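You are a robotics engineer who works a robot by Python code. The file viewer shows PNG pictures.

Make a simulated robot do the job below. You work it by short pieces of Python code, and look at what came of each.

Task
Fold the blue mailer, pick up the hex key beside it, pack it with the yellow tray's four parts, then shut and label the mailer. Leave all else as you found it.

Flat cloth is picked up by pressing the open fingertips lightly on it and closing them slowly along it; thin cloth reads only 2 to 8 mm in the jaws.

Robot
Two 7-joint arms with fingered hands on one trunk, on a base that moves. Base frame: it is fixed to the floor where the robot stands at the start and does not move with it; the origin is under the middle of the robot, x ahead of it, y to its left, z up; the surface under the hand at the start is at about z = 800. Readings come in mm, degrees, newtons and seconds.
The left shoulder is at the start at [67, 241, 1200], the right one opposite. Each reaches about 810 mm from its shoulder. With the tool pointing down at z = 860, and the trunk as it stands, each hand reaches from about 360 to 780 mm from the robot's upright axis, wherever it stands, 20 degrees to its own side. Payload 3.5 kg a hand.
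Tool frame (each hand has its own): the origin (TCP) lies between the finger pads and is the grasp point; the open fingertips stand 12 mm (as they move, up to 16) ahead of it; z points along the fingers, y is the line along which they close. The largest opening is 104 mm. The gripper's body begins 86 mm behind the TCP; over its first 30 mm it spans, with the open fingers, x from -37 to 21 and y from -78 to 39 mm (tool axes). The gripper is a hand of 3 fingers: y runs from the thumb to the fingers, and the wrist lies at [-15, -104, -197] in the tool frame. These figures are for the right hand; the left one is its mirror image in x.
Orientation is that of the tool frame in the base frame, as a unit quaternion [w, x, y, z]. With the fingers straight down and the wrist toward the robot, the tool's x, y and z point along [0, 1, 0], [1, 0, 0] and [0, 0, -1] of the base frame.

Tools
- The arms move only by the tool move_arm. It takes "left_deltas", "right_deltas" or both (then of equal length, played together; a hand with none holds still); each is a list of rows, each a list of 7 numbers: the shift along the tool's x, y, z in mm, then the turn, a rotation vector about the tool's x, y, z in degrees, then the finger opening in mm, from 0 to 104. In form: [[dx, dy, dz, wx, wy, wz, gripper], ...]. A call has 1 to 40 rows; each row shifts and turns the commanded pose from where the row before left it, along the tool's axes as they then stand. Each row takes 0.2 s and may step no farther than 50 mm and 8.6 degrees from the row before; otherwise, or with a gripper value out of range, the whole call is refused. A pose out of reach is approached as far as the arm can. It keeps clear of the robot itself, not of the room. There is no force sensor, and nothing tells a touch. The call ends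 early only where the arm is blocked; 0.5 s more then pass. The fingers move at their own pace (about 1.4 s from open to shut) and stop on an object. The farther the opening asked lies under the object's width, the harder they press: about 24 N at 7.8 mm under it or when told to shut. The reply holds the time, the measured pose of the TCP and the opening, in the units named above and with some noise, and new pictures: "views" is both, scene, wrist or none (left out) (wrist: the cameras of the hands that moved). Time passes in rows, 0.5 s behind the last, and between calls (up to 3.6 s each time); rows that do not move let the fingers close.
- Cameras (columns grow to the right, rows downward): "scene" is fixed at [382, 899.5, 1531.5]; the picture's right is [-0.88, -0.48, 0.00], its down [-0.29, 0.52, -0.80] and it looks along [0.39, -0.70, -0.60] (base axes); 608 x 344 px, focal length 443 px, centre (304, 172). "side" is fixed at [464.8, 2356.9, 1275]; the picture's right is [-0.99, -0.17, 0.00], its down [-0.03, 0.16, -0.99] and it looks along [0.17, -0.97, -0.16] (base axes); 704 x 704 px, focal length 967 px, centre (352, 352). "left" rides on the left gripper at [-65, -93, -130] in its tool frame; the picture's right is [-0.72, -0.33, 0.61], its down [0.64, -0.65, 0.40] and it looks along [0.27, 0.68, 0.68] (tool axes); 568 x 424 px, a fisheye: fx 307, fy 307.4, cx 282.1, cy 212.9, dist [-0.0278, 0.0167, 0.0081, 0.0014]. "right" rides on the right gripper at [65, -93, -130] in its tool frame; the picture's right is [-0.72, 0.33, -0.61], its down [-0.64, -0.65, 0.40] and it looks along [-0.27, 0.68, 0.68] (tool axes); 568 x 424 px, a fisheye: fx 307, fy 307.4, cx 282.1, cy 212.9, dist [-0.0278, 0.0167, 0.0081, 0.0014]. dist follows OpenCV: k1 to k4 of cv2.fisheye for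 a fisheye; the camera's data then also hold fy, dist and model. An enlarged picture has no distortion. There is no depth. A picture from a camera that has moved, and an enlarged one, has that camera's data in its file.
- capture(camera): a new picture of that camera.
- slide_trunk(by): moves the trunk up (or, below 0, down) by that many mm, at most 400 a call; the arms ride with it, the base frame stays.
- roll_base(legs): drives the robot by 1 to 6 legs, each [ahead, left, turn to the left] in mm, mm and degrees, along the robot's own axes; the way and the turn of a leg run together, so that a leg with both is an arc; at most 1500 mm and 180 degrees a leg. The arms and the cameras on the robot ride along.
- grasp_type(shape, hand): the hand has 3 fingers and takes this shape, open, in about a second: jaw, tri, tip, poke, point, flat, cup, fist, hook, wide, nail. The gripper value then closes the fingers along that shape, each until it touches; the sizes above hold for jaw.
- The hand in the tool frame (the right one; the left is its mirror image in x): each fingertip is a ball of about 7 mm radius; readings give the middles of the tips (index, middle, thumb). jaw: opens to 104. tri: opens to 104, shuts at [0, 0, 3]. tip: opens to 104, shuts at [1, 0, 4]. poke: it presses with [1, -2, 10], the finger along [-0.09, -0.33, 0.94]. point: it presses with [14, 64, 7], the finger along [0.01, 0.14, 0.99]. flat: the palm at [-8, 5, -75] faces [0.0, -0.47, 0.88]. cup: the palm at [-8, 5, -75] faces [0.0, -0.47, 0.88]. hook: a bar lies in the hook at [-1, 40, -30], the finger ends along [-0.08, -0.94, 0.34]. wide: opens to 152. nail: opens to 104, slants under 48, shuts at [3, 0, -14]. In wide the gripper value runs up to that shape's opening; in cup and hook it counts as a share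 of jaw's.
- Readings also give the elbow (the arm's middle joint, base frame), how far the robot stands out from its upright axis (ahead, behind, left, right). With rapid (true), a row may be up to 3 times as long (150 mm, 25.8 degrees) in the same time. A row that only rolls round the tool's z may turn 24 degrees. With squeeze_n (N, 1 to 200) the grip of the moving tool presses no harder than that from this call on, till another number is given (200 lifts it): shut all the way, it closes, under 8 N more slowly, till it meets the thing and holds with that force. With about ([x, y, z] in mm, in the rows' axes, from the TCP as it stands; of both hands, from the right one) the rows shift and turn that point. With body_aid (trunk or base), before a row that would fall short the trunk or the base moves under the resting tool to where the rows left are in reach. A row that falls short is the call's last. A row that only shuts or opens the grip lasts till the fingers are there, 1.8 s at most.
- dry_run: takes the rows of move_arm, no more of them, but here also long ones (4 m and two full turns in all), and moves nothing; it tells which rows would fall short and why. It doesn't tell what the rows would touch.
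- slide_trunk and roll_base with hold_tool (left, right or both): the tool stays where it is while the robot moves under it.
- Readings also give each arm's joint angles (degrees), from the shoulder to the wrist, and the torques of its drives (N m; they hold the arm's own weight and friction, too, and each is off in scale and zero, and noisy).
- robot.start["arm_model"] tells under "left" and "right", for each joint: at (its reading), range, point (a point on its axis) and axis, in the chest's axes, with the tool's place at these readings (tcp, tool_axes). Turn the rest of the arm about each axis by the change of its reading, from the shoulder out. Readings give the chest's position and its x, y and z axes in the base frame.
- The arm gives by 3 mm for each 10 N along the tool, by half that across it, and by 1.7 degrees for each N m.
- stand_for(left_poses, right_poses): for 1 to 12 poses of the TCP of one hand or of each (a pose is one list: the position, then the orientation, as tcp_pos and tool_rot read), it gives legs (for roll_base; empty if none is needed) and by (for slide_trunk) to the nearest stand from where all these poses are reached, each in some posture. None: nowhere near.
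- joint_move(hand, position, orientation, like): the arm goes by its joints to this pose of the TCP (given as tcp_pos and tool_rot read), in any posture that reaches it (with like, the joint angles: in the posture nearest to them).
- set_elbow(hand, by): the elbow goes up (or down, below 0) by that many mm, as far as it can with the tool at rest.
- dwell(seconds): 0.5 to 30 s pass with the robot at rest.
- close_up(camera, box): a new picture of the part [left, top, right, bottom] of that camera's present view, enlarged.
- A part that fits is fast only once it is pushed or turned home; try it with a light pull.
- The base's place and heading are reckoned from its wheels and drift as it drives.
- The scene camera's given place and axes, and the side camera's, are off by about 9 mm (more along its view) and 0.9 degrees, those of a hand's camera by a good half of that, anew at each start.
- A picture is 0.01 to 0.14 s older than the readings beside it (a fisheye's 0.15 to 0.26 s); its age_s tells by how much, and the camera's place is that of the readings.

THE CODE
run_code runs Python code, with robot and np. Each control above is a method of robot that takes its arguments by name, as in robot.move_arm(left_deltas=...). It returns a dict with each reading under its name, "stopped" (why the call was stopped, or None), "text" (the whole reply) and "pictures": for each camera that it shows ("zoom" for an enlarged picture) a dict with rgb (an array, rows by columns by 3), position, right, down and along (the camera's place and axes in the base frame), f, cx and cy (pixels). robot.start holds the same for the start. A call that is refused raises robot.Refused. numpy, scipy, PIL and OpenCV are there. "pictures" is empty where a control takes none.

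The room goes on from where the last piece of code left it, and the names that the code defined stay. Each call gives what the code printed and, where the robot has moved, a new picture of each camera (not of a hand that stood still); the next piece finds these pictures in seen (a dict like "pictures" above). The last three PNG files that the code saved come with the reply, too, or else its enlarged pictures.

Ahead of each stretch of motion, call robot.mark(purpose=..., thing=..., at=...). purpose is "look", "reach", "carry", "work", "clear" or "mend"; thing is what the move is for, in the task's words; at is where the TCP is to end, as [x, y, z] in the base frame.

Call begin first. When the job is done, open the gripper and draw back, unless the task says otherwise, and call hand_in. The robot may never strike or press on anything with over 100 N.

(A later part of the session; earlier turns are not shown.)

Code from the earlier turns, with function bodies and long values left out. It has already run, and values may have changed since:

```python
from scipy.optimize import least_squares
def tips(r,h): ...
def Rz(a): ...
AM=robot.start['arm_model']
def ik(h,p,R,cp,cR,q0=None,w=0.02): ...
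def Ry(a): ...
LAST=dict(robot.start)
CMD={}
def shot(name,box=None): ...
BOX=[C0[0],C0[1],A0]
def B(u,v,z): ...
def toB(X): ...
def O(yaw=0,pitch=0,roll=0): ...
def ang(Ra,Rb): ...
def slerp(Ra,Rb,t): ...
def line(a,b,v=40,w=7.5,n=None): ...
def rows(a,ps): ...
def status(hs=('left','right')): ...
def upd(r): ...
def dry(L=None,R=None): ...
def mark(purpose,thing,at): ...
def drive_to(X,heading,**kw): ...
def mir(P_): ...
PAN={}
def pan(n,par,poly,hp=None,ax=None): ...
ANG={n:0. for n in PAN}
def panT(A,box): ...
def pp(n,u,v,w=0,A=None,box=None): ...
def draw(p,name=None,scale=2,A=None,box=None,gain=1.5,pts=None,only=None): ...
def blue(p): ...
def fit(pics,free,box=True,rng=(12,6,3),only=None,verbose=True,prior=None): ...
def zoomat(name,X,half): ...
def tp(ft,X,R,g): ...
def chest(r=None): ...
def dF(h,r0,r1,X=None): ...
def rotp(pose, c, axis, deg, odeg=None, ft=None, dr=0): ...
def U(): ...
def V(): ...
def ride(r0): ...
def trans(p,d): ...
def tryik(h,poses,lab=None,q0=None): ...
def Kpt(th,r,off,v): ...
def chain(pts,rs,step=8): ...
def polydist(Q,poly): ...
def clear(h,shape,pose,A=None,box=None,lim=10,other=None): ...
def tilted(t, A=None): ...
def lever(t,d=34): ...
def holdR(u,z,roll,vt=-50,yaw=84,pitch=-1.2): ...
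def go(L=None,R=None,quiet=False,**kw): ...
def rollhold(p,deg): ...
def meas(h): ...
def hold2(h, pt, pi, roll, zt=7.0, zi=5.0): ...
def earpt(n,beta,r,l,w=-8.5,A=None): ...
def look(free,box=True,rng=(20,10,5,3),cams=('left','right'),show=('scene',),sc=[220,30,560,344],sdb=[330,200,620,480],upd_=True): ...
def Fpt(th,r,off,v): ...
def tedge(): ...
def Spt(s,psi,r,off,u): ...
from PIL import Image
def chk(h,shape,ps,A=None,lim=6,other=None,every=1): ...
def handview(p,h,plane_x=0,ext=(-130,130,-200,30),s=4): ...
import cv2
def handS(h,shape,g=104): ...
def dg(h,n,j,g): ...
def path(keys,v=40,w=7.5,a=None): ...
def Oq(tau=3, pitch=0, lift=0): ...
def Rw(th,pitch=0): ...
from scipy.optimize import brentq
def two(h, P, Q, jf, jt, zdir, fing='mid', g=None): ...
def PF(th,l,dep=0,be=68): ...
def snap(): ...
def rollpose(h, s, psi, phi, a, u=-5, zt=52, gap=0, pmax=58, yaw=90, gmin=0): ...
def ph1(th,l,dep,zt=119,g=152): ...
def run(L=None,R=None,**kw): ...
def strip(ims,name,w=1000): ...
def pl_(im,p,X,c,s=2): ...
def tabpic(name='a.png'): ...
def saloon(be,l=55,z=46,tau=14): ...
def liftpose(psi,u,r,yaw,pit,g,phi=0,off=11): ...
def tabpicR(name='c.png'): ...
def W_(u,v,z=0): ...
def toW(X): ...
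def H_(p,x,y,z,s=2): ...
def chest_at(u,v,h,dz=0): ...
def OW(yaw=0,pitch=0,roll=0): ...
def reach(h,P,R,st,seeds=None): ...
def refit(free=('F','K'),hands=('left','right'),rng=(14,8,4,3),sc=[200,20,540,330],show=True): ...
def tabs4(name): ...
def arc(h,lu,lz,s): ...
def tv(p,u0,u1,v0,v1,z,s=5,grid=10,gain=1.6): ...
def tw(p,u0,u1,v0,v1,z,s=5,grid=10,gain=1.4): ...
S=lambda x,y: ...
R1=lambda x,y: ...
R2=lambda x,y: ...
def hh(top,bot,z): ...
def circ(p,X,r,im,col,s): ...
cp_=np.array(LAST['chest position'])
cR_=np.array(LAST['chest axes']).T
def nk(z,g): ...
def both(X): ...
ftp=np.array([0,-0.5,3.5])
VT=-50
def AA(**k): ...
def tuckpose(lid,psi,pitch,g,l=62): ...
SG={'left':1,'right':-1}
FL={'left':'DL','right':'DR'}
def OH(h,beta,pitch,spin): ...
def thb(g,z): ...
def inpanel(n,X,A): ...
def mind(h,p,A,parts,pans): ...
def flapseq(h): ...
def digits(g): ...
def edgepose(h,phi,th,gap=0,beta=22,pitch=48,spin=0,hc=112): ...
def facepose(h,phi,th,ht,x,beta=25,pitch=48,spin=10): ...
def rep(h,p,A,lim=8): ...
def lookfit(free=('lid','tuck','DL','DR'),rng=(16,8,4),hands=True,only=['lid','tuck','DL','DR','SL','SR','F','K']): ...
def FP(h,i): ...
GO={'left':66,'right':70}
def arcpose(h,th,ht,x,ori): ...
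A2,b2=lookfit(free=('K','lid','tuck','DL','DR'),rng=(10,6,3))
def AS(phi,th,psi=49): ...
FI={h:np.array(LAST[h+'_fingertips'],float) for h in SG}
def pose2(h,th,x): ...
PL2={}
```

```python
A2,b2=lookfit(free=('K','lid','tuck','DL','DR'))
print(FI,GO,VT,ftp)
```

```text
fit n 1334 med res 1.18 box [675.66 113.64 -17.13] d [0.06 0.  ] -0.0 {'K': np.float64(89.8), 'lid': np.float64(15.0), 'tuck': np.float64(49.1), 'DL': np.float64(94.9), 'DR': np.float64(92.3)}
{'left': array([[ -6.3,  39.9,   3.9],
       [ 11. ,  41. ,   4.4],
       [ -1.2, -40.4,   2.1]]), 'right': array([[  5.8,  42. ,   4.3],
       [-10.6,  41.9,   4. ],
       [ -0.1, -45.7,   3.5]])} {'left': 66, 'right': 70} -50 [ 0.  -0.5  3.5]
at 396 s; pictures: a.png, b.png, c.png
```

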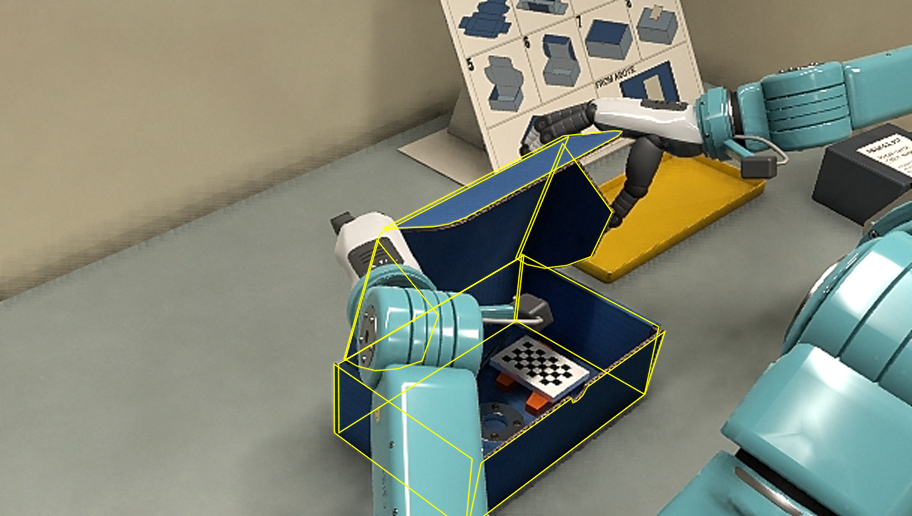

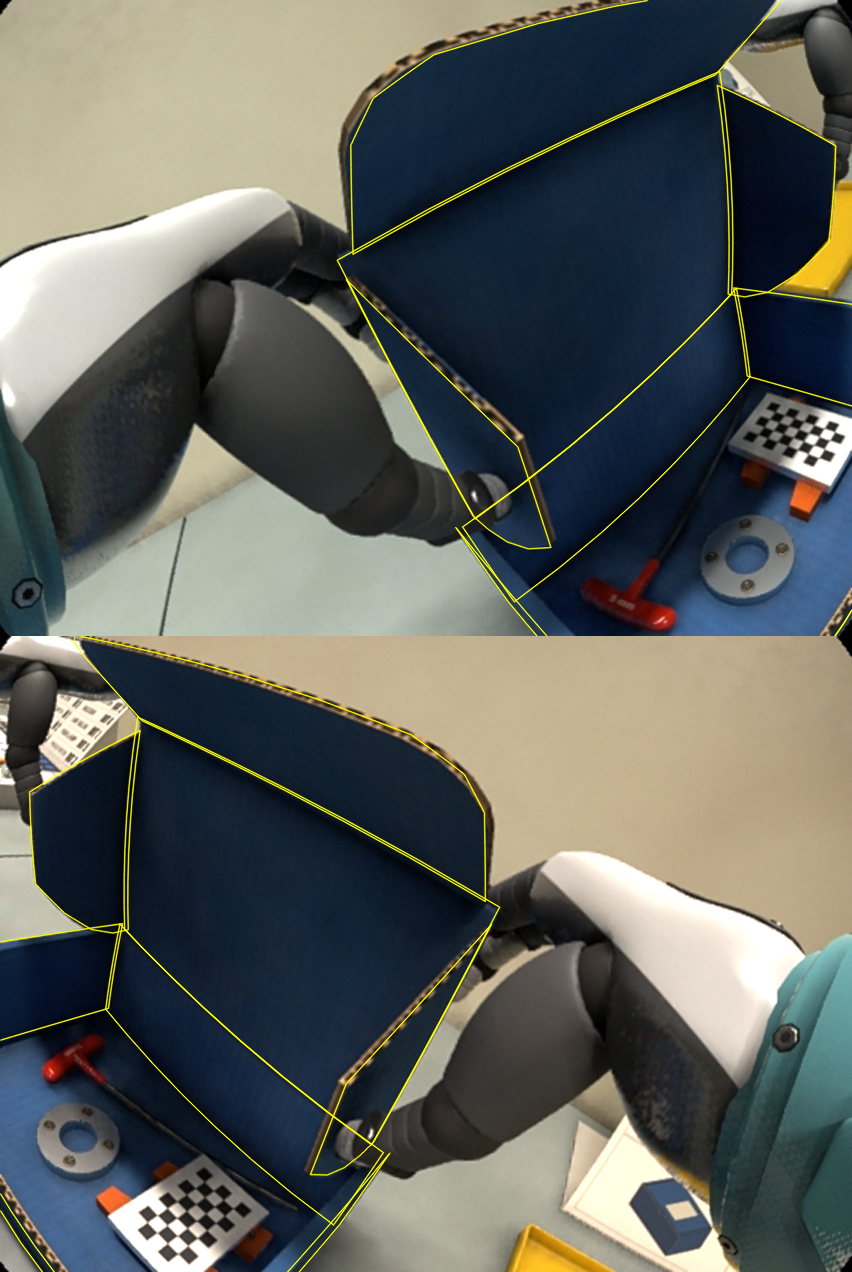

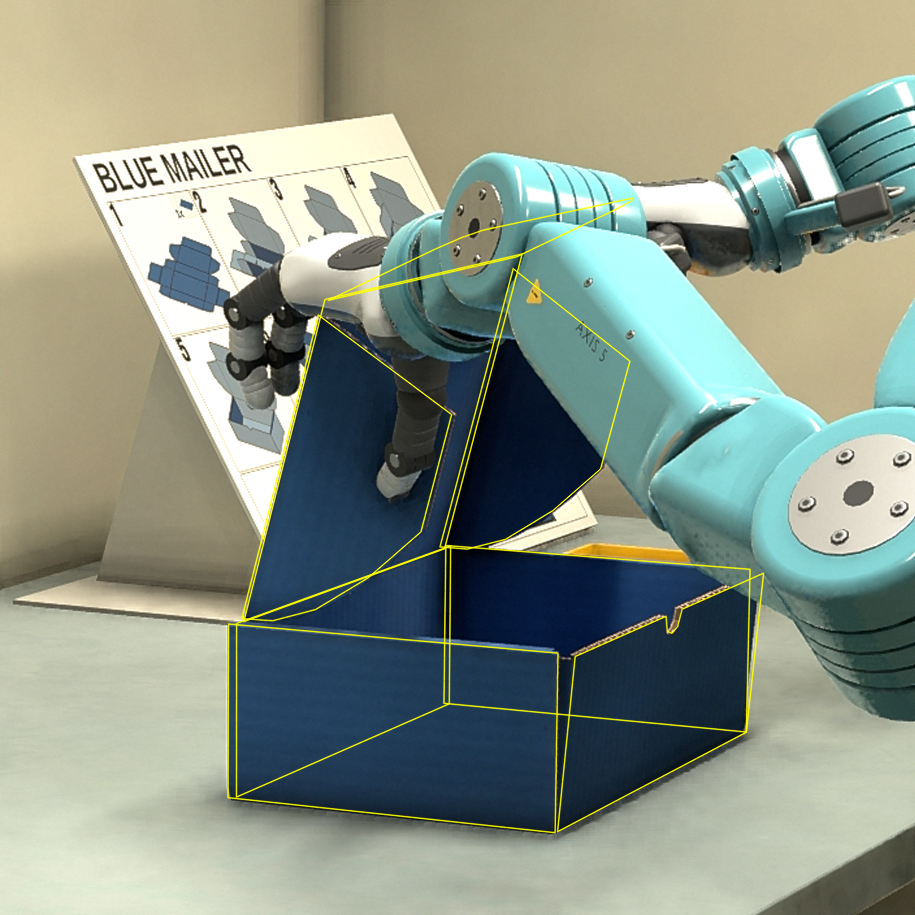

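```python
print(toW(B(-85,0,0)),toW(B(-85,130,0)),toW(B(-85,-130,0)))
def lidth(h,p,w=-8.8):
    # lid angle at which the index just touches
    X=p[0]+p[1]@FI[h][0]
    f=lambda th: inpanel('lid',X,AS(94,th))[2]-w
    return brentq(f,-10,100)
PTH={}
for h in ('left','right'):
    ks=[pose2(h,th,x) for th,x in PL2[h][1:]]
    PTH[h]=ks
    print(h,[ (round(np.linalg.norm(b[0]-a[0])),round(ang(a[1],b[1]))) for a,b in zip([CMD[h]]+ks[:-1],ks)])
    ps=path(ks,v=14,w=6,a=CMD[h])
    for p in [CMD[h]]+ps:
        th=max(15,lidth(h,p)); A=AS(94,th)
        t=inpanel(FL[h],p[0]+p[1]@FI[h][2],A)-[165,SG[h]*119,0]; f=inpanel('lid',p[0]+p[1]@FI[h][0],A)-[165,0,0]; m=inpanel('lid',p[0]+p[1]@FI[h][1],A)-[165,0,0]
        print(' th %.1f'%th,toB(p[0]).round(),'thb',t.round(),'idx',f.round(),'mid',m.round(),clear(h,'jaw',p,A,lim=4))
```

```text
[-106.77  -82.9     0.  ] [-107.65   47.1     0.  ] [-105.9 -212.9    0. ]
left [(20, 16), (13, 11), (15, 4), (13, 2), (14, 2)]
 th 15.0 [ 34. 117. 180.] thb [92. 59. -9.] idx [113. 101. -15.] mid [106. 115. -21.] {'idx:lid': -2.0, 'idx:tuck': 2.2, 'idx:DL': 1.4, 'thb:DL': 0.4}
 th 15.9 [ 29. 115. 176.] thb [89. 63. -9.] idx [113.  97.  -9.] mid [105. 111. -16.] {'idx:lid': -6.7, 'idx:tuck': -0.1, 'idx:DL': -3.4, 'thb:DL': 0.7}
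 th 19.8 [ 23. 114. 172.] thb [90. 62. -9.] idx [113.  94.  -9.] mid [104. 107. -17.] {'idx:lid': -4.5, 'idx:tuck': 1.7, 'idx:DL': -2.4, 'thb:DL': 0.4}
 th 23.8 [ 18. 112. 168.] thb [90. 61. -9.] idx [113.  91.  -9.] mid [103. 103. -17.] {'idx:lid': -1.7, 'idx:DL': -0.0, 'thb:DL': -0.0}
 th 28.0 [ 13. 109. 165.] thb [92. 59. -9.] idx [113.  87.  -9.] mid [103.  97. -18.] {'idx:lid': -0.3, 'idx:tuck': 3.6, 'idx:DL': 3.1, 'thb:DL': -0.0}
 th 32.2 [  8. 107. 162.] thb [94. 56. -9.] idx [114.  82.  -9.] mid [104.  92. -18.] {'idx:lid': 0.1, 'thb:DL': -0.2}
 th 36.1 [  3. 106. 156.] thb [95. 56. -9.] idx [112.  81.  -9.] mid [101.  90. -18.] {'idx:lid': 0.1, 'thb:DL': -0.2}
 th 40.2 [ -1. 105. 150.] thb [96. 56. -9.] idx [111.  79.  -9.] mid [ 99.  88. -18.] {'idx:lid': 0.1, 'thb:DL': -0.3}
 th 47.2 [ -8. 104. 140.] thb [100.  55.  -9.] idx [108.  77.  -9.] mid [ 95.  85. -16.] {'idx:lid': 0.2, 'thb:DL': -0.3}
 th 50.4 [-15. 103. 139.] thb [107.  55.  -9.] idx [112.  76.  -9.] mid [ 99.  84. -16.] {'idx:lid': 0.2, 'thb:DL': -0.3}
 th 53.2 [-22. 103. 138.] thb [114.  54.  -9.] idx [117.  74.  -9.] mid [103.  82. -16.] {'idx:lid': 0.2, 'thb:DL': -0.3}
right [(20, 28), (14, 11), (15, 5), (13, 4), (16, 4)]
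 th 15.0 [  34. -116.  180.] thb [ 89. -63. -10.] idx [ 113. -100.  -17.] mid [ 107. -114.  -22.] {'idx:lid': -1.3, 'idx:tuck': 2.4, 'idx:DR': 2.6, 'thb:DR': 0.2}
 th 15.0 [  31. -115.  178.] thb [ 86. -66. -11.] idx [115. -97. -12.] mid [ 108. -111.  -18.] {'idx:lid': -5.9, 'idx:tuck': -0.2, 'idx:DR': -0.9, 'thb:DR': 0.5}
 th 16.0 [  27. -114.  177.] thb [ 85. -66. -11.] idx [117. -95.  -9.] mid [ 109. -107.  -16.] {'idx:lid': -5.8, 'idx:tuck': -0.2, 'idx:DR': -3.4, 'thb:DR': 0.6}
 th 18.6 [  24. -112.  175.] thb [ 85. -65. -10.] idx [119. -92.  -9.] mid [ 111. -104.  -16.] {'idx:lid': -5.0, 'idx:tuck': 0.9, 'idx:DR': -1.7, 'thb:DR': 0.2}
 th 21.2 [  21. -111.  174.] thb [ 85. -63. -10.] idx [121. -90.  -9.] mid [ 112. -101.  -17.] {'idx:lid': -3.3, 'idx:tuck': 2.3, 'idx:DR': -0.0, 'thb:DR': -0.4}
 th 23.8 [  17. -110.  172.] thb [ 85. -61.  -9.] idx [124. -88.  -9.] mid [113. -98. -18.] {'idx:lid': -1.2, 'idx:tuck': 3.9, 'idx:DR': 1.7, 'thb:DR': -1.3}
 th 28.0 [  12. -107.  169.] thb [ 87. -59.  -9.] idx [124. -83.  -9.] mid [114. -91. -18.] {'idx:lid': -0.3, 'idx:tuck': 2.9, 'thb:DR': -1.4}
 th 32.2 [   6. -104.  167.] thb [ 90. -56.  -9.] idx [126. -78.  -9.] mid [115. -85. -18.] {'idx:lid': -0.2, 'thb:DR': -1.7}
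 th 36.1 [   1. -103.  161.] thb [ 91. -56.  -9.] idx [124. -75.  -9.] mid [113. -83. -18.] {'idx:lid': -0.1, 'thb:DR': -1.8}
 th 40.2 [  -4. -102.  156.] thb [ 93. -56.  -9.] idx [123. -73.  -9.] mid [112. -80. -18.] {'idx:lid': -0.1, 'thb:DR': -1.9}
 th 47.2 [ -14. -100.  147.] thb [ 99. -55.  -9.] idx [125. -70.  -9.] mid [112. -76. -17.] {'idx:lid': 0.0, 'thb:DR': -2.1}
 th 50.3 [-22. -99. 146.] thb [107. -55.  -9.] idx [130. -68.  -9.] mid [117. -74. -17.] {'idx:lid': 0.1, 'thb:DR': -2.1}
 th 53.2 [-30. -98. 145.] thb [114. -54.  -9.] idx [136. -67.  -9.] mid [122. -72. -17.] {'idx:lid': 0.1, 'thb:DR': -2.2}
at 396 s; pictures: none, as the robot has not moved
```

```python
def seg(h,ks,ns,a=None):
    a=a or CMD[h]; out=[]
    for k,n in zip(ks,ns): out+=line(a,k,n=n); a=k
    return out
L=seg('left',PTH['left'][:3],[4,2,2]); R_=seg('right',PTH['right'][:3],[4,2,2])
mark('work','blue mailer lid',L[-1][0])
run(L,R_)
ANG0=dict(ANG)
ANG.update(lid=38)
A2,b2=lookfit(free=('K','lid','tuck','DL','DR'),rng=(24,14,8,4))
```

```text
dry 8 rows: every row is in reach
left fingertips at the last pose, as now bent (base frame): [[716.0, 183.0, 975.0], [732.0, 188.0, 971.0], [691.0, 237.0, 922.0]]
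right fingertips at the last pose, as now bent (base frame): [[664.0, 41.0, 983.0], [677.0, 30.0, 979.0], [621.0, 2.0, 918.0]]
left tcp [  0.77 104.09 149.8 ] dev [ 1.72 -1.24 -0.16] rot 0.4 w 65.0 jaw tipsB [[18.3, 77.7, 175.2], [32.9, 86.4, 171.7], [-21.7, 122.5, 119.8]]
   q [12.0, 55.0, -21.8, 115.7, 115.3, -26.2, -51.5] tq [9.14, 7.27, 3.08, 4.56, 0.58, 0.54, 0.29] elb [-339.  433.  221.] ft [[-6.3, 39.9, 3.9], [11.0, 41.0, 4.4], [-1.0, -41.6, 3.3]]
right tcp [  -1.92 -101.73  153.9 ] dev [ 2.01 -0.18 -1.72] rot 0.3 w 66.1 wide tipsB [[9.4, -74.2, 182.6], [23.4, -82.8, 177.2], [-16.8, -120.0, 124.3]]
   q [48.1, 52.8, -67.3, 110.3, -20.9, 14.2, 88.3] tq [7.73, 4.39, 3.14, 2.25, 0.13, 0.49, 0.25] elb [-253. -515.  251.] ft [[6.6, 40.6, 3.9], [-10.4, 37.7, 3.6], [0.1, -37.7, 2.9]]
NOTE: ["left joints allow a turn about the tool's z of: [170.0, -10.0]", "right joints allow a turn about the tool's z of: [170.0, -270.0]"]
fit n 1582 med res 1.23 box [673.4  116.85 -16.92] d [-3.05  2.4 ] 0.21 {'K': np.float64(90.2), 'lid': np.float64(37.2), 'tuck': np.float64(48.9), 'DL': np.float64(98.1), 'DR': np.float64(95.4)}
at 398 s; pictures: scene, right, left, side, a.png, b.png, c.png
```

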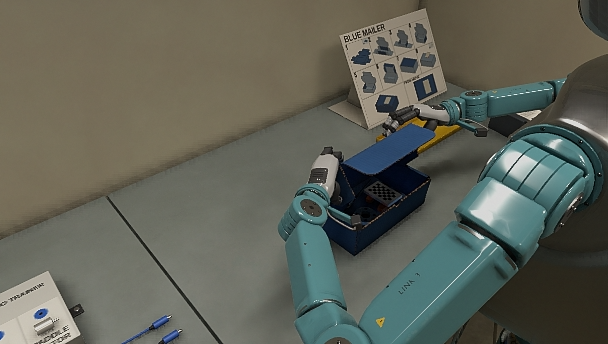

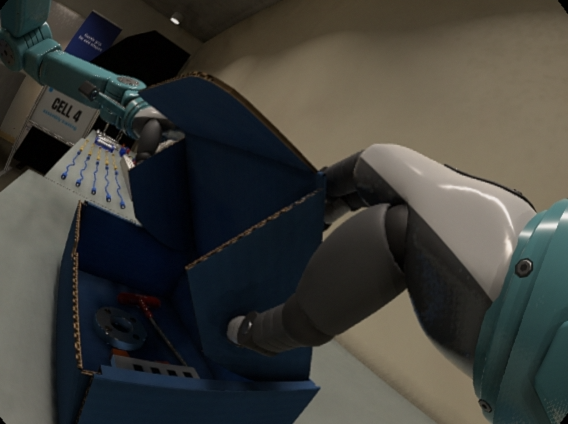

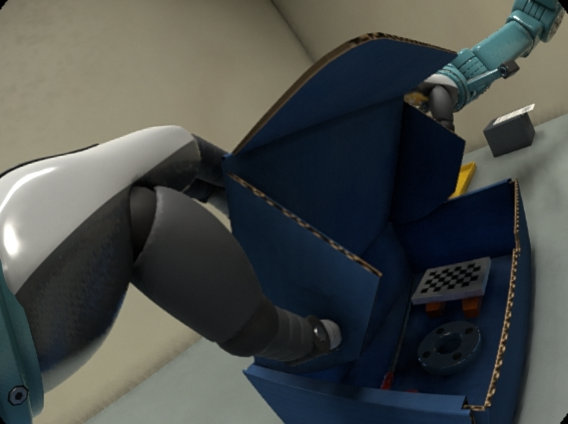

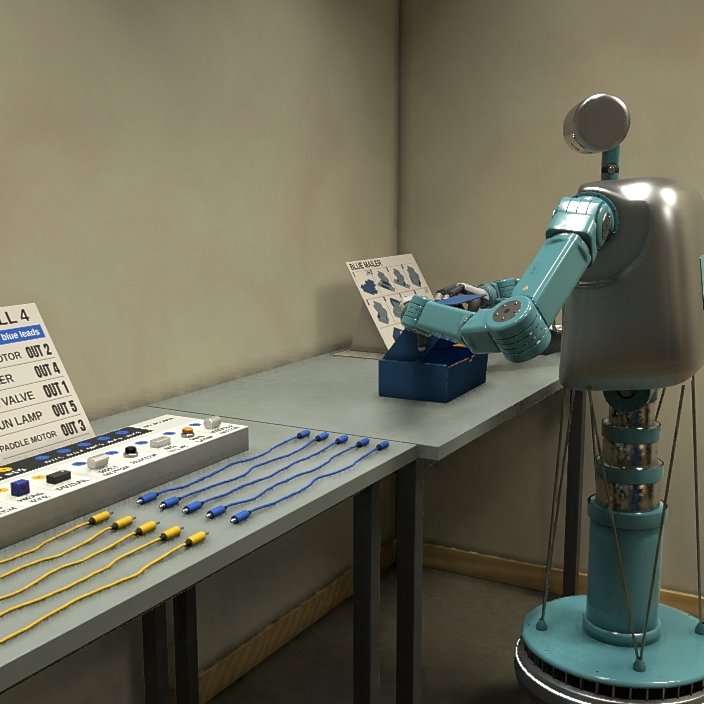

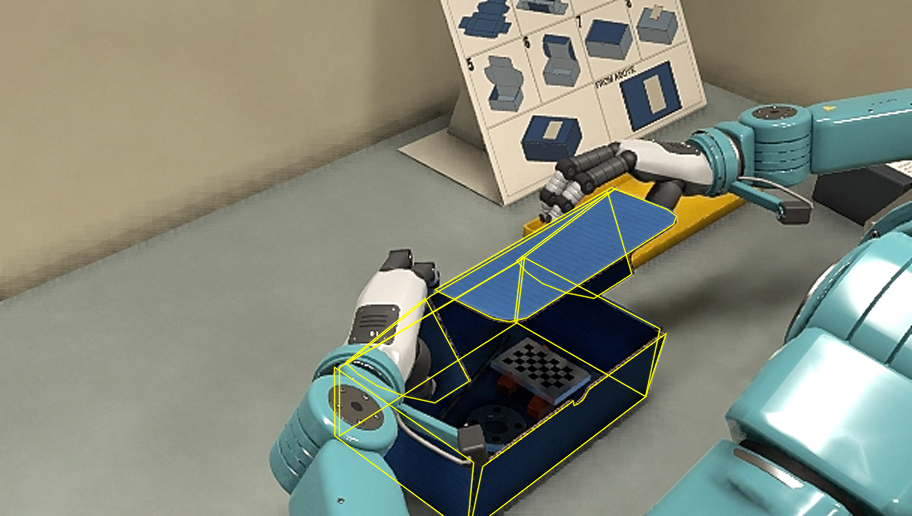

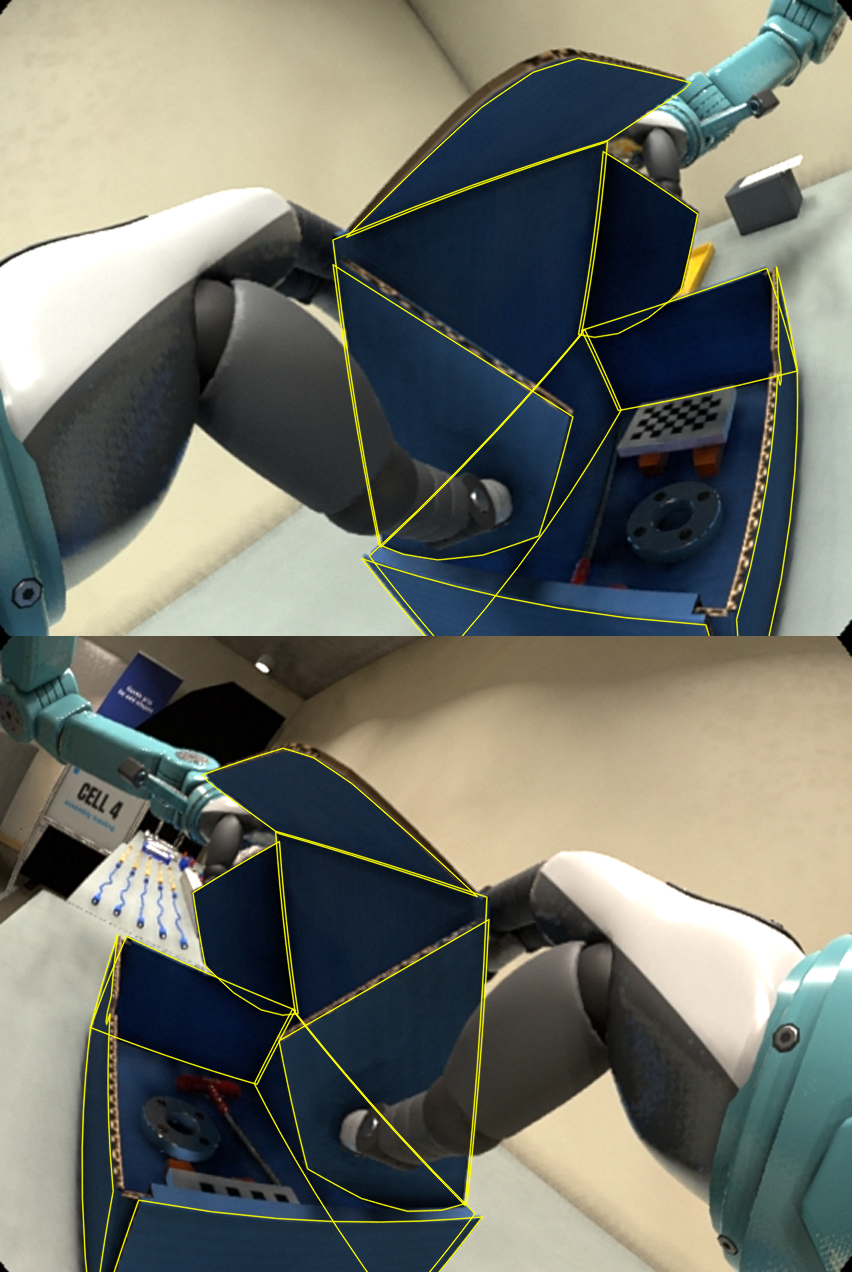

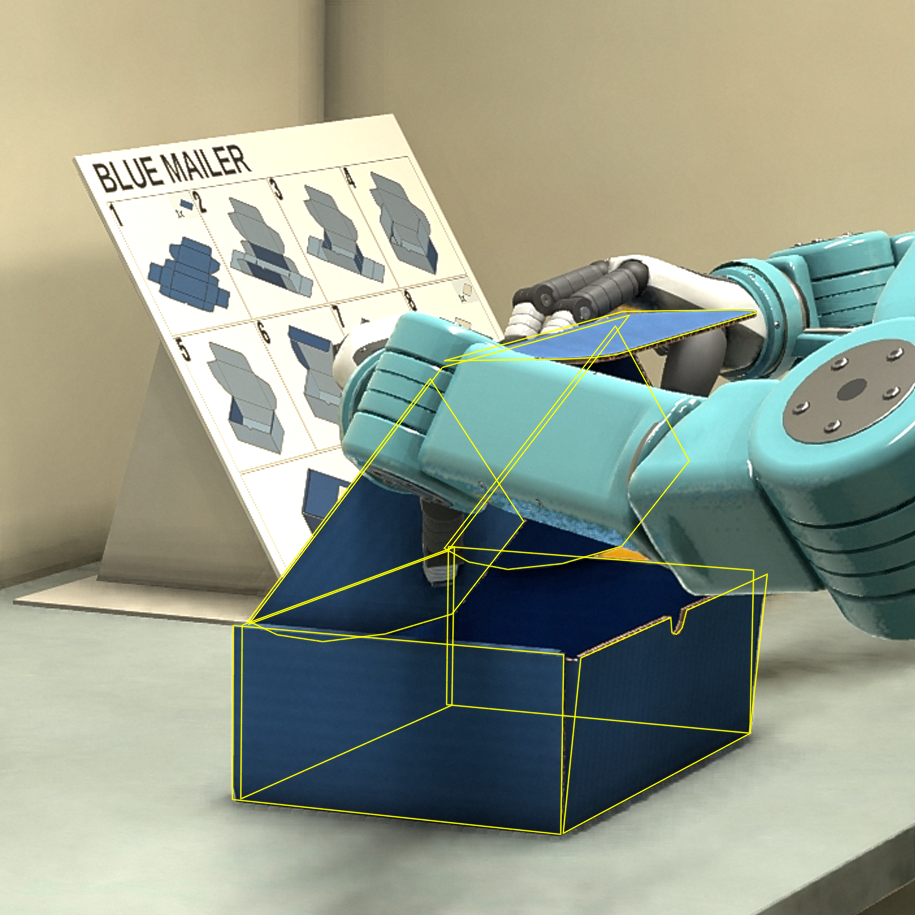

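```python
BOX[:]=list(b2); ANG.update({k:A2[k] for k in ('lid','tuck','DL','DR')})
ps=[shot('scene',[340,165,430,235]),shot('left'),shot('right')]
ims=[]
for z in (12,30):
    ims.append(np.vstack([tv(p,-100,100,-140,140,z,s=2.5,grid=20,gain=2.5) for p in ps[:2]]))
Image.fromarray(np.hstack(ims)).save('/tmp/a.png')
print(np.hstack(ims).shape)
pz=shot('left',[390,230,540,400]); Image.fromarray(draw(pz,None,1,gain=2.5,only=['base','F','IR'])).save('/tmp/b.png')
```

```text
(1000, 1400, 3)
at 398 s; pictures: a.png, b.png
```

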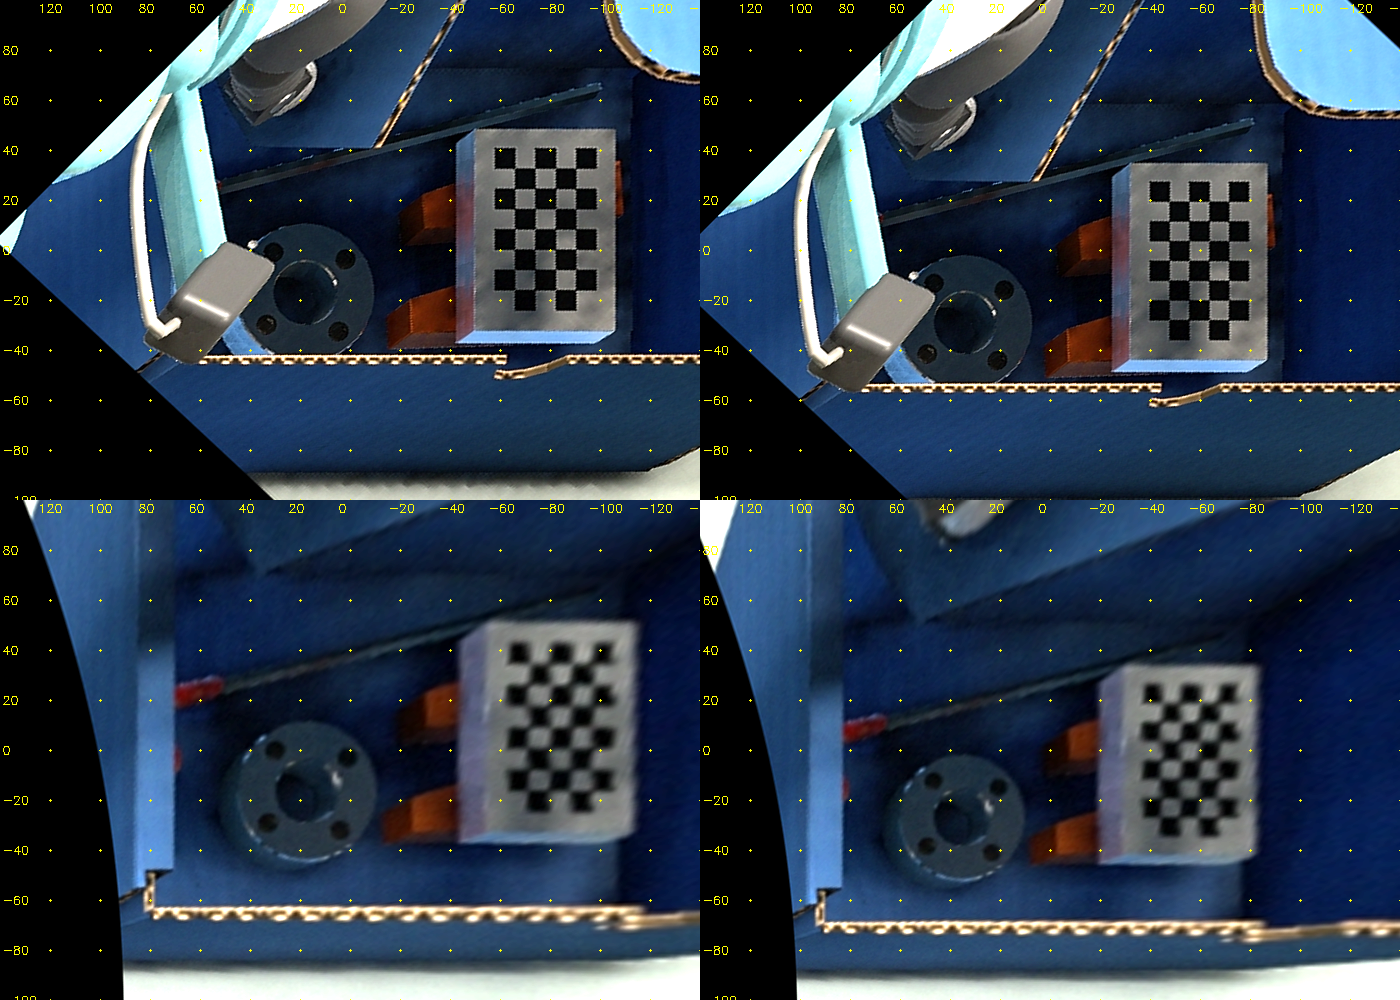

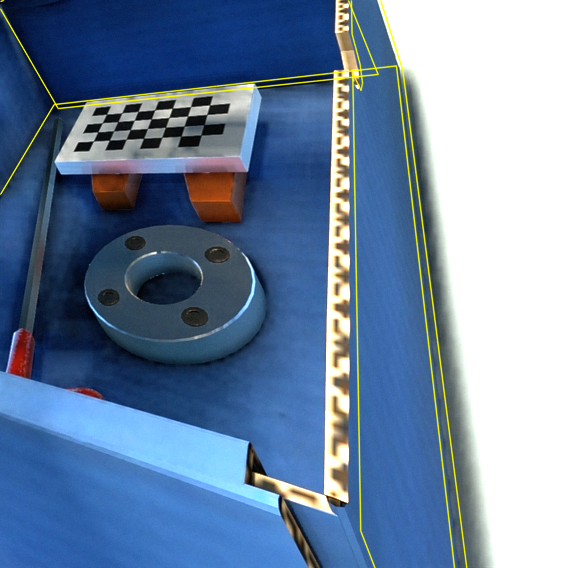

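```python
pf=[shot('scene',[250,80,450,280]),shot('side',[350,270,510,430])]; ph=[shot('left'),shot('right')]
A2,b2=fit(pf+ph,['F','lid','tuck','DL','DR'],rng=(12,6,3))
pS=shot('side',[425,345,495,415])
Image.fromarray(draw(pS,None,1.3,A2,b2,only=['F','SL'],gain=1.8)).save('/tmp/a.png')
pl=shot('left',[420,150,560,424]); pr=shot('right',[20,170,160,424])
Image.fromarray(np.hstack([cv2.resize(draw(p,None,1.5,A2,b2,only=['F','TL','TR'],gain=2),(500,900)) for p in (pl,pr)])).save('/tmp/b.png')
Image.fromarray(np.vstack([draw(p,None,1.5,A2,b2,only=['F','lid','tuck']) for p in ph])).save('/tmp/c.png')
```

```text
fit n 1519 med res 1.15 box [672.96 116.65 -16.99] d [-0.36 -0.32] -0.07 {'F': np.float64(85.5), 'lid': np.float64(37.4), 'tuck': np.float64(48.9), 'DL': np.float64(97.9), 'DR': np.float64(95.5)}
at 398 s; pictures: a.png, b.png, c.png
```

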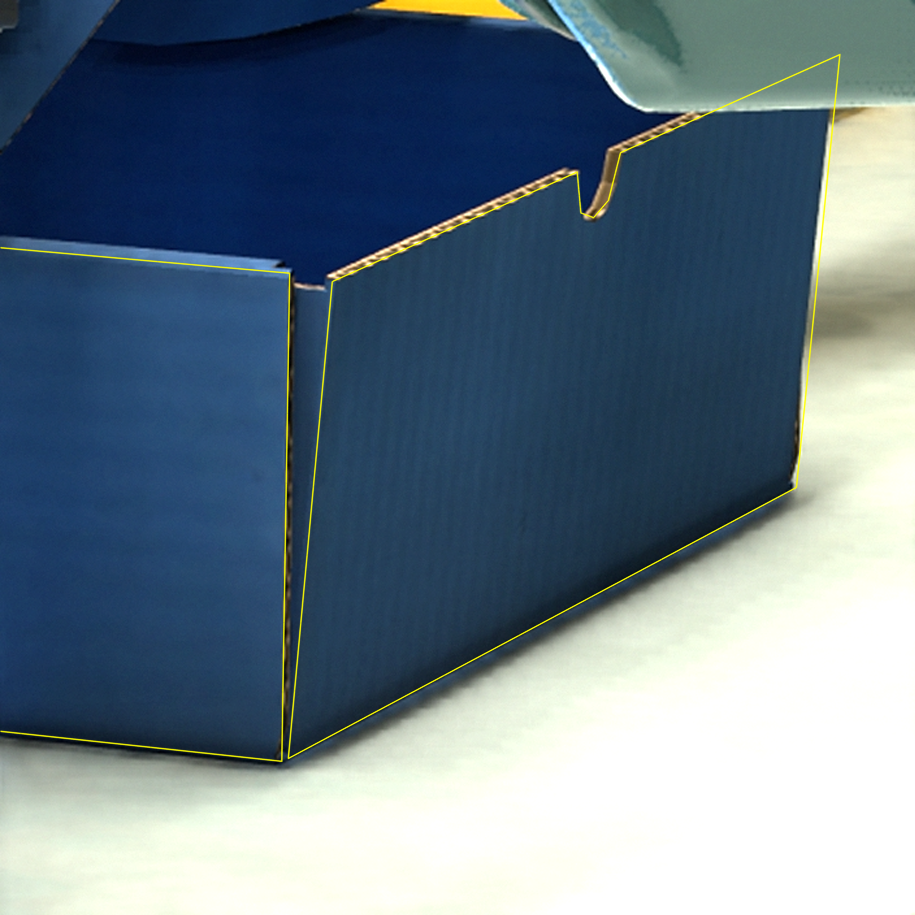

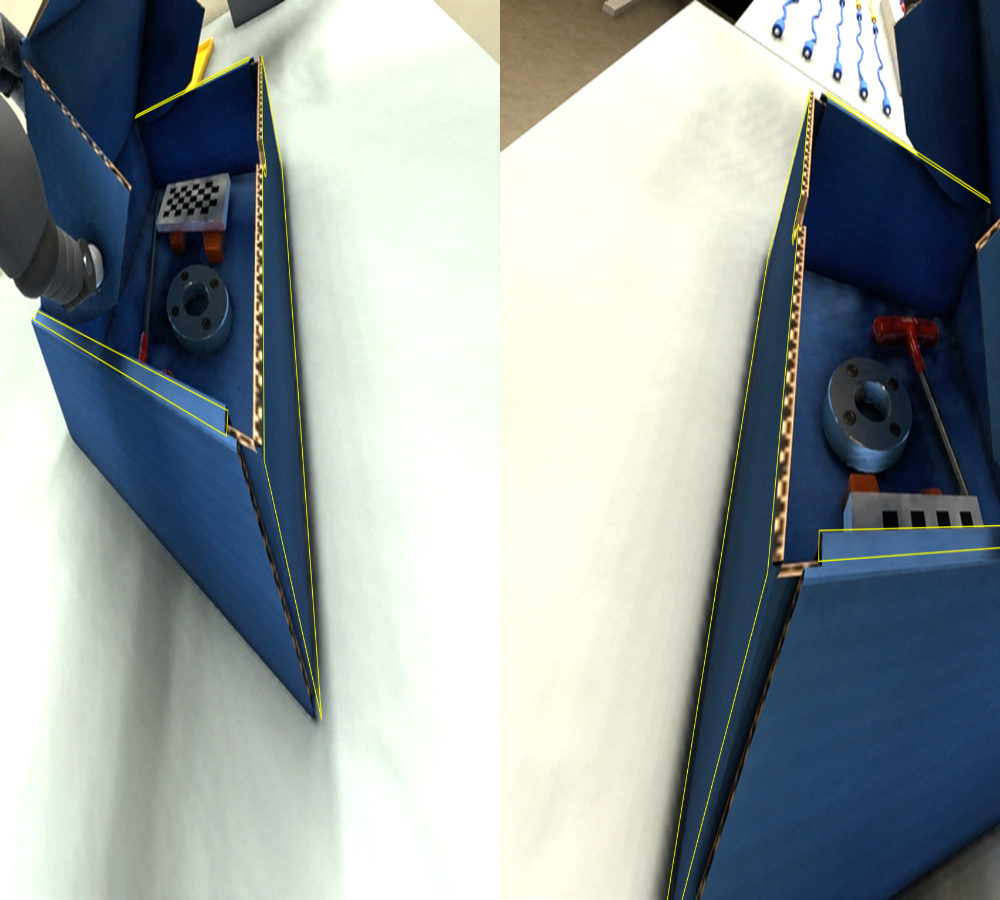

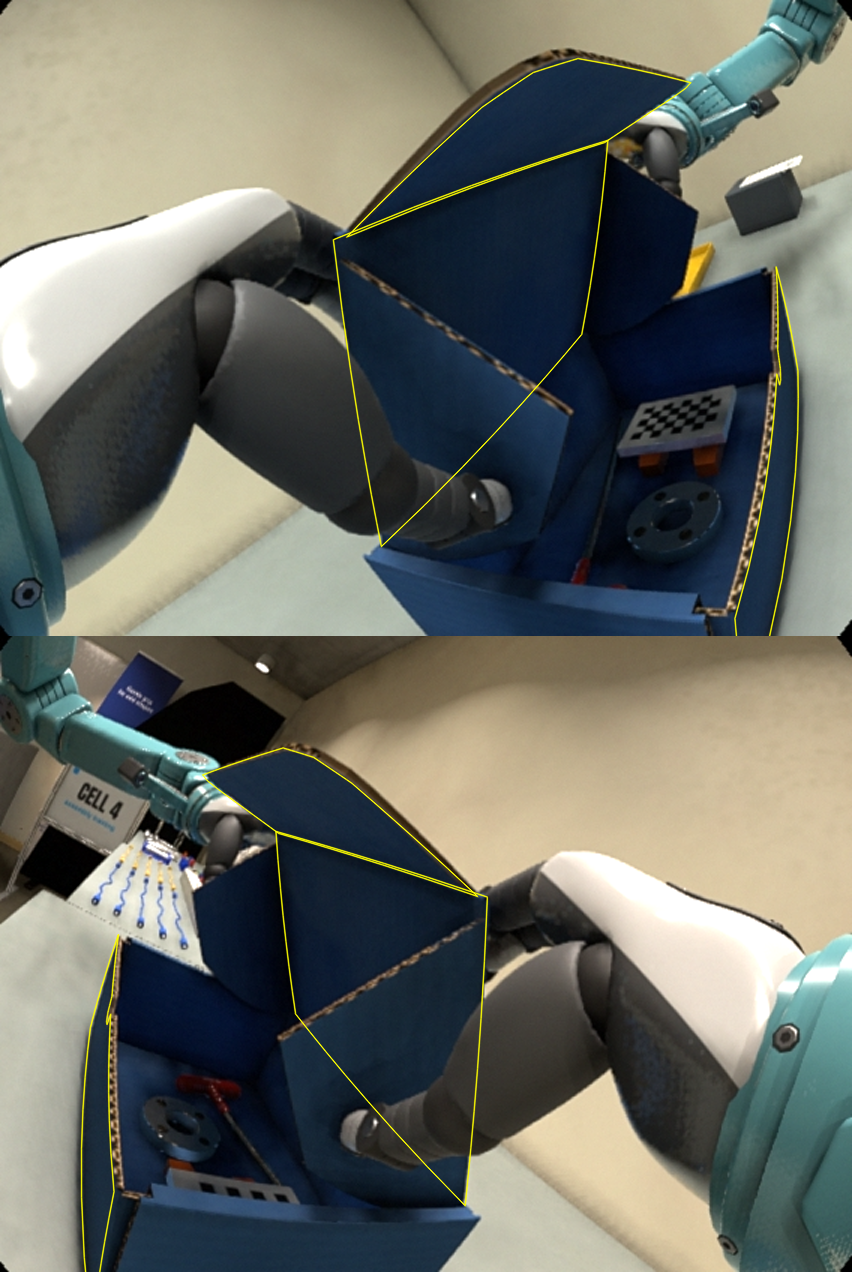

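```python
BOX[:]=list(b2); ANG.update({k:A2[k] for k in ('F','lid','tuck','DL','DR')})
Rb=Rz(BOX[2])
print(list(handS('left','jaw',66).keys()))
print(LAST['text'][-900:])
def AT(th,psi): return AA(lid=th,tuck=psi,DL=89,DR=89)
FT=FI['left']
def tk(th,psi,l,dv,rho,VT=10,wl=-8.8):
    A=AT(th,psi); Q=pp('tuck',325+l,VT,-9.3,A); zd=Rb@np.array([0.2,-np.sin(np.radians(rho)),-np.cos(np.radians(rho))])
    best=None
    for k in (0,1):
        a=FT[k]; b=FT[2]; D=np.linalg.norm(a-b)
        hh=brentq(lambda hh: np.linalg.norm(pp('lid',165+hh,VT-dv,wl,A)-Q)-D,40,175); P=pp('lid',165+hh,VT-dv,wl,A)
        l_=(a-b)/D; lz=np.array([0,0,1.]); lz=lz-l_*(l_@lz); lz/=np.linalg.norm(lz)
        e=(P-Q)/D; wz=zd-e*(e@zd); wz/=np.linalg.norm(wz)
        R=np.c_[e,wz,np.cross(e,wz)]@np.c_[l_,lz,np.cross(l_,lz)].T; p=(Q-R@b,R,66.)
        if inpanel('lid',p[0]+R@FT[1-k],A)[2]<=wl+0.3: best=p
    return best
ST=[(53,49,55),(53,62,55),(54,76,55),(55,90,55),(57,102,55),(62,102,55),(66,102,55)]
q0=LAST['left_joint angles']
print(AM['left']['range'])
for dv,rho in [(0,0),(0,30),(20,30),(35,20),(20,45),(0,50)]:
    print('dv,rho',dv,rho); q=q0
    for th,psi,l in ST[::2]:
        p=tk(th,psi,l,dv,rho); q,e=ik('left',p[0],p[1],cp_,cR_,q); A=AT(th,psi)
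        wr=toB(p[0]+p[1]@np.array([15,-104,-197.]))
        print('  ',th,psi,toB(p[0]).round(),'wr',wr.round(),'d %.0f'%ang(p[1],CMD['left'][1]),q.round(),round(e,1),[ (inpanel('lid',p[0]+p[1]@FT[k],A)-[165,0,0]).round().tolist() for k in (0,1)],clear('left','jaw',p,A,lim=5))
```

```text
['palm', 'wrist', 'cam', 'mid', 'idx', 'thb']
es: [12.0, 55.0, -21.8, 115.7, 115.3, -26.2, -51.5]
left_joint torques: [9.14, 7.27, 3.08, 4.56, 0.58, 0.54, 0.29]
left_elbow: [479.4, 626.8, 1020.7]
right_tcp_pos: [643.8, 17.0, 953.4]
right_tool_rot: [0.059, 0.358, 0.834, 0.416]
right_width: 66.1
right_shape: wide
right_fingertips: [[6.6, 40.6, 3.9], [-10.4, 37.7, 3.6], [0.1, -37.7, 2.9]]
right_joint angles: [48.1, 52.8, -67.3, 110.3, -20.9, 14.2, 88.3]
right_joint torques: [7.73, 4.39, 3.14, 2.25, 0.13, 0.49, 0.25]
right_elbow: [281.7, -304.3, 1050.6]
left joints allow a turn about the tool's z of: [170.0, -10.0]
right joints allow a turn about the tool's z of: [170.0, -270.0]
trunk travel left (down, up): [-298.0, 456.0]
robot x, y, heading: [229.3, 199.9, -17.9]
stands out: [498.0, 240.0, 559.0, 537.0]
chest position: [273.7, 187.0, 1202.7]
chest axes: [[0.9438, -0.3043, -0.1294], [0.3068, 0.9518, 0.0001], [0.1232, -0.0398, 0.9916]]
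[[-66.0, 170.0], [-23.0, 147.0], [-147.0, 147.0], [2.0, 144.0], [-164.0, 164.0], [-115.0, 115.0], [-172.0, 172.0]]
dv,rho 0 0
Traceback (most recent call last):
  File "code183", line 24, in <module>
    p=tk(th,psi,l,dv,rho); q,e=ik('left',p[0],p[1],cp_,cR_,q); A=AT(th,psi)
                                         ~^^^
TypeError: 'NoneType' object is not subscriptable
at 398 s; pictures: none, as the robot has not moved
```

```python
def tk(th,psi,l,beta,rho,VT=10,wl=-8.8,wt=-9.3):
    A=AT(th,psi); Q=pp('tuck',325+l,VT,wt,A); R0=O(-beta,0,-rho)
    def P(g): 
        R=Rb@Ry(-g)@Rb.T@R0; return (Q-R@FT[2],R,66.)
    f=lambda g: max(inpanel('lid',P(g)[0]+P(g)[1]@FT[k],A)[2] for k in (0,1))-wl
    g=brentq(f,-35,60); return P(g)
p=tk(53,49,55,0,30); print(Rb.T@p[1])
for beta,rho in [(0,0),(0,30),(15,30),(25,20),(15,45),(0,50),(30,35)]:
    print('beta,rho',beta,rho); q=q0
    for th,psi,l in ST[::2]:
        p=tk(th,psi,l,beta,rho); q,e=ik('left',p[0],p[1],cp_,cR_,q); A=AT(th,psi)
        wr=toB(p[0]+p[1]@np.array([15,-104,-197.]))
        print('  ',th,psi,toB(p[0]).round(),'wr',wr.round(),'d %.0f'%ang(p[1],CMD['left'][1]),q.round(),round(e,1),[ (inpanel('lid',p[0]+p[1]@FT[k],A)-[165,0,0]).round().tolist() for k in (0,1)],clear('left','jaw',p,A,lim=5))
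```

```text
[[ 0.01  1.    0.02]
 [ 0.87 -0.   -0.5 ]
 [-0.5   0.02 -0.87]]
beta,rho 0 0
   53 49 [-62.  11. 179.] wr [-157.   26.  380.] d 68 [  76.   25.  -76.  135.   43. -113.   94.] 0.1 [[136.0, 5.0, -9.0], [135.0, 22.0, -9.0]] {'mid:lid': 0.3, 'idx:lid': 0.4, 'thb:tuck': -0.5}
   54 76 [-57.  11. 162.] wr [-204.   26.  330.] d 61 [  82.   24.  -95.  141.   23. -113.  105.] 0.0 [[129.0, 5.0, -9.0], [128.0, 22.0, -9.0]] {'mid:lid': 0.3, 'idx:lid': 0.2, 'thb:tuck': -0.5}
   57 102 [-44.  11. 141.] wr [-214.   26.  286.] d 58 [  80.   23. -105.  138.    9. -113.  108.] 0.0 [[110.0, 5.0, -9.0], [109.0, 22.0, -9.0]] {'mid:lid': 0.3, 'idx:lid': 0.2, 'thb:tuck': -0.4}
   66 102 [-52.  11. 121.] wr [-242.   26.  237.] d 57 [  59.   25. -100.  136.  -22. -113.   91.] 0.0 [[110.0, 5.0, -9.0], [109.0, 22.0, -9.0]] {'mid:lid': 0.3, 'idx:lid': 0.2, 'thb:tuck': -0.4}
beta,rho 0 30
   53 49 [-62.  12. 181.] wr [-170.  124.  342.] d 56 [ 30.  24. -32. 142.  28. -97.  66.] 12.6 [[141.0, 5.0, -15.0], [134.0, 19.0, -9.0]] {'mid:lid': -0.0, 'thb:tuck': -1.0}
   54 76 [-58.  12. 164.] wr [-204.  124.  290.] d 46 [ 38.  46. -60. 142.   7. -67.  87.] 24.5 [[135.0, 5.0, -13.0], [127.0, 19.0, -9.0]] {'mid:lid': -0.3, 'idx:lid': 4.7, 'thb:tuck': -1.0}
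   57 102 [-45.  12. 142.] wr [-208.  124.  247.] d 41 [ 32.  47. -66. 142. -16. -64.  92.] 3.2 [[116.0, 5.0, -13.0], [107.0, 19.0, -9.0]] {'mid:lid': -0.4, 'idx:lid': 3.9, 'thb:tuck': -0.8}
   66 102 [-52.  12. 122.] wr [-229.  124.  199.] d 38 [ 24.  47. -69. 138. -37. -57.  98.] 0.0 [[116.0, 5.0, -13.0], [107.0, 19.0, -9.0]] {'mid:lid': -0.4, 'idx:lid': 3.9, 'thb:tuck': -0.8}
beta,rho 15 30
   53 49 [-62.   2. 181.] wr [-139.  136.  342.] d 48 [ 27.  23. -27. 140.  38. -92.  51.] 0.0 [[144.0, -16.0, -13.0], [135.0, -2.0, -9.0]] {'mid:lid': 0.0, 'idx:lid': 4.4, 'thb:tuck': -1.1}
   54 76 [-59.   2. 164.] wr [-175.  136.  299.] d 35 [ 20.  32. -33. 142.  25. -71.  47.] 7.6 [[137.0, -16.0, -10.0], [127.0, -2.0, -9.0]] {'mid:lid': -0.2, 'idx:lid': 1.7, 'thb:tuck': -1.1}
   57 102 [-46.   2. 142.] wr [-180.  136.  259.] d 30 [ 12.  33. -35. 141.  12. -58.  44.] 0.0 [[118.0, -16.0, -9.0], [108.0, -2.0, -9.0]] {'mid:lid': -0.3, 'idx:lid': 0.8, 'thb:tuck': -1.0}
   66 102 [-53.   2. 121.] wr [-204.  136.  216.] d 26 [  2.  33. -35. 138.  -0. -43.  42.] 0.0 [[118.0, -16.0, -9.0], [108.0, -2.0, -9.0]] {'mid:lid': -0.3, 'idx:lid': 0.8, 'thb:tuck': -1.0}
beta,rho 25 20
   53 49 [-65.  -5. 182.] wr [-130.  112.  360.] d 44 [ 37.  24. -34. 138.  40. -96.  45.] 0.0 [[148.0, -29.0, -9.0], [138.0, -15.0, -9.0]] {'mid:lid': 0.1, 'idx:lid': 0.5, 'thb:tuck': -0.9}
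   54 76 [-62.  -5. 166.] wr [-185.  112.  310.] d 31 [ 36.  37. -50. 142.  20. -74.  48.] 14.1 [[145.0, -29.0, -9.0], [136.0, -15.0, -12.0]] {'mid:lid': 3.0, 'idx:lid': 0.3, 'thb:tuck': -1.0}
   57 102 [-51.  -5. 146.] wr [-199.  112.  264.] d 27 [ 29.  41. -58. 142.  -4. -61.  52.] 4.2 [[129.0, -29.0, -9.0], [120.0, -15.0, -13.0]] {'mid:lid': 4.2, 'idx:lid': 0.2, 'thb:tuck': -1.0}
   66 102 [-59.  -5. 125.] wr [-224.  112.  218.] d 28 [ 19.  42. -60. 140. -25. -52.  55.] 0.0 [[129.0, -29.0, -9.0], [120.0, -15.0, -13.0]] {'mid:lid': 4.2, 'idx:lid': 0.2, 'thb:tuck': -1.0}
beta,rho 15 45
   53 49 [-62.   2. 182.] wr [-131.  174.  307.] d 48 [ 18.  28. -19. 137.  50. -74.  48.] 0.0 [[146.0, -15.0, -16.0], [135.0, -4.0, -9.0]] {'mid:lid': -0.1, 'thb:tuck': -1.3}
   54 76 [-59.   2. 164.] wr [-159.  174.  266.] d 34 [  7.  30. -20. 139.  40. -56.  35.] 0.0 [[140.0, -15.0, -13.0], [128.0, -4.0, -9.0]] {'mid:lid': -0.3, 'idx:lid': 4.0, 'thb:tuck': -1.2}
   57 102 [-46.   2. 143.] wr [-159.  174.  229.] d 27 [  4.  31. -22. 134.  38. -43.  27.] 0.0 [[122.0, -15.0, -12.0], [109.0, -4.0, -9.0]] {'mid:lid': -0.3, 'idx:lid': 2.8, 'thb:tuck': -1.1}
   66 102 [-54.   2. 122.] wr [-179.  174.  190.] d 21 [ -2.  33. -25. 131.  35. -27.  19.] 0.0 [[122.0, -15.0, -12.0], [109.0, -4.0, -9.0]] {'mid:lid': -0.3, 'idx:lid': 2.8, 'thb:tuck': -1.1}
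beta,rho 0 50
   53 49 [-62.  12. 182.] wr [-172.  173.  291.] d 56 [  5.  16. -10. 142.  38. -75.  48.] 6.6 [[143.0, 5.0, -18.0], [134.0, 16.0, -9.0]] {'mid:lid': -0.1, 'thb:tuck': -1.3}
   54 76 [-58.  12. 164.] wr [-193.  173.  240.] d 44 [ -7.  17. -12. 141.  33. -51.  35.] 0.0 [[138.0, 5.0, -16.0], [126.0, 16.0, -9.0]] {'mid:lid': -0.4, 'thb:tuck': -1.2}
   57 102 [-45.  12. 142.] wr [-189.  173.  199.] d 39 [ -9.  20. -15. 135.  35. -35.  26.] 0.0 [[119.0, 5.0, -15.0], [107.0, 16.0, -9.0]] {'palm:lid': 3.5, 'palm:tuck': 4.2, 'mid:lid': -0.4, 'thb:tuck': -1.0}
   66 102 [-53.  12. 122.] wr [-204.  173.  156.] d 34 [-12.  27. -21. 129.  35. -15.  21.] 0.0 [[119.0, 5.0, -15.0], [107.0, 16.0, -9.0]] {'palm:lid': 3.5, 'palm:tuck': 4.2, 'mid:lid': -0.4, 'thb:tuck': -1.0}
beta,rho 30 35
   53 49 [-66.  -8. 184.] wr [-109.  152.  333.] d 40 [ 32.  33. -30. 134.  56. -76.  40.] 0.0 [[155.0, -35.0, -11.0], [142.0, -23.0, -9.0]] {'mid:lid': 0.0, 'idx:lid': 2.6, 'idx:tuck': 4.7, 'thb:tuck': -1.1}
   54 76 [-64.  -8. 168.] wr [-156.  152.  293.] d 21 [ 20.  36. -32. 141.  37. -60.  30.] 0.0 [[152.0, -35.0, -9.0], [140.0, -23.0, -11.0]] {'mid:lid': 2.0, 'idx:lid': 0.3, 'idx:tuck': 3.8, 'thb:tuck': -1.2}
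   57 102 [-54.  -8. 148.] wr [-174.  152.  247.] d 13 [ 11.  37. -33. 139.  24. -43.  21.] 0.0 [[140.0, -35.0, -9.0], [128.0, -23.0, -13.0]] {'mid:lid': 4.3, 'idx:lid': 0.2, 'thb:tuck': -1.2}
   66 102 [-62.  -8. 126.] wr [-196.  152.  205.] d 15 [  2.  37. -34. 136.  15. -29.  16.] 0.0 [[140.0, -35.0, -9.0], [128.0, -23.0, -13.0]] {'mid:lid': 4.3, 'idx:lid': 0.2, 'thb:tuck': -1.2}
at 398 s; pictures: none, as the robot has not moved
```

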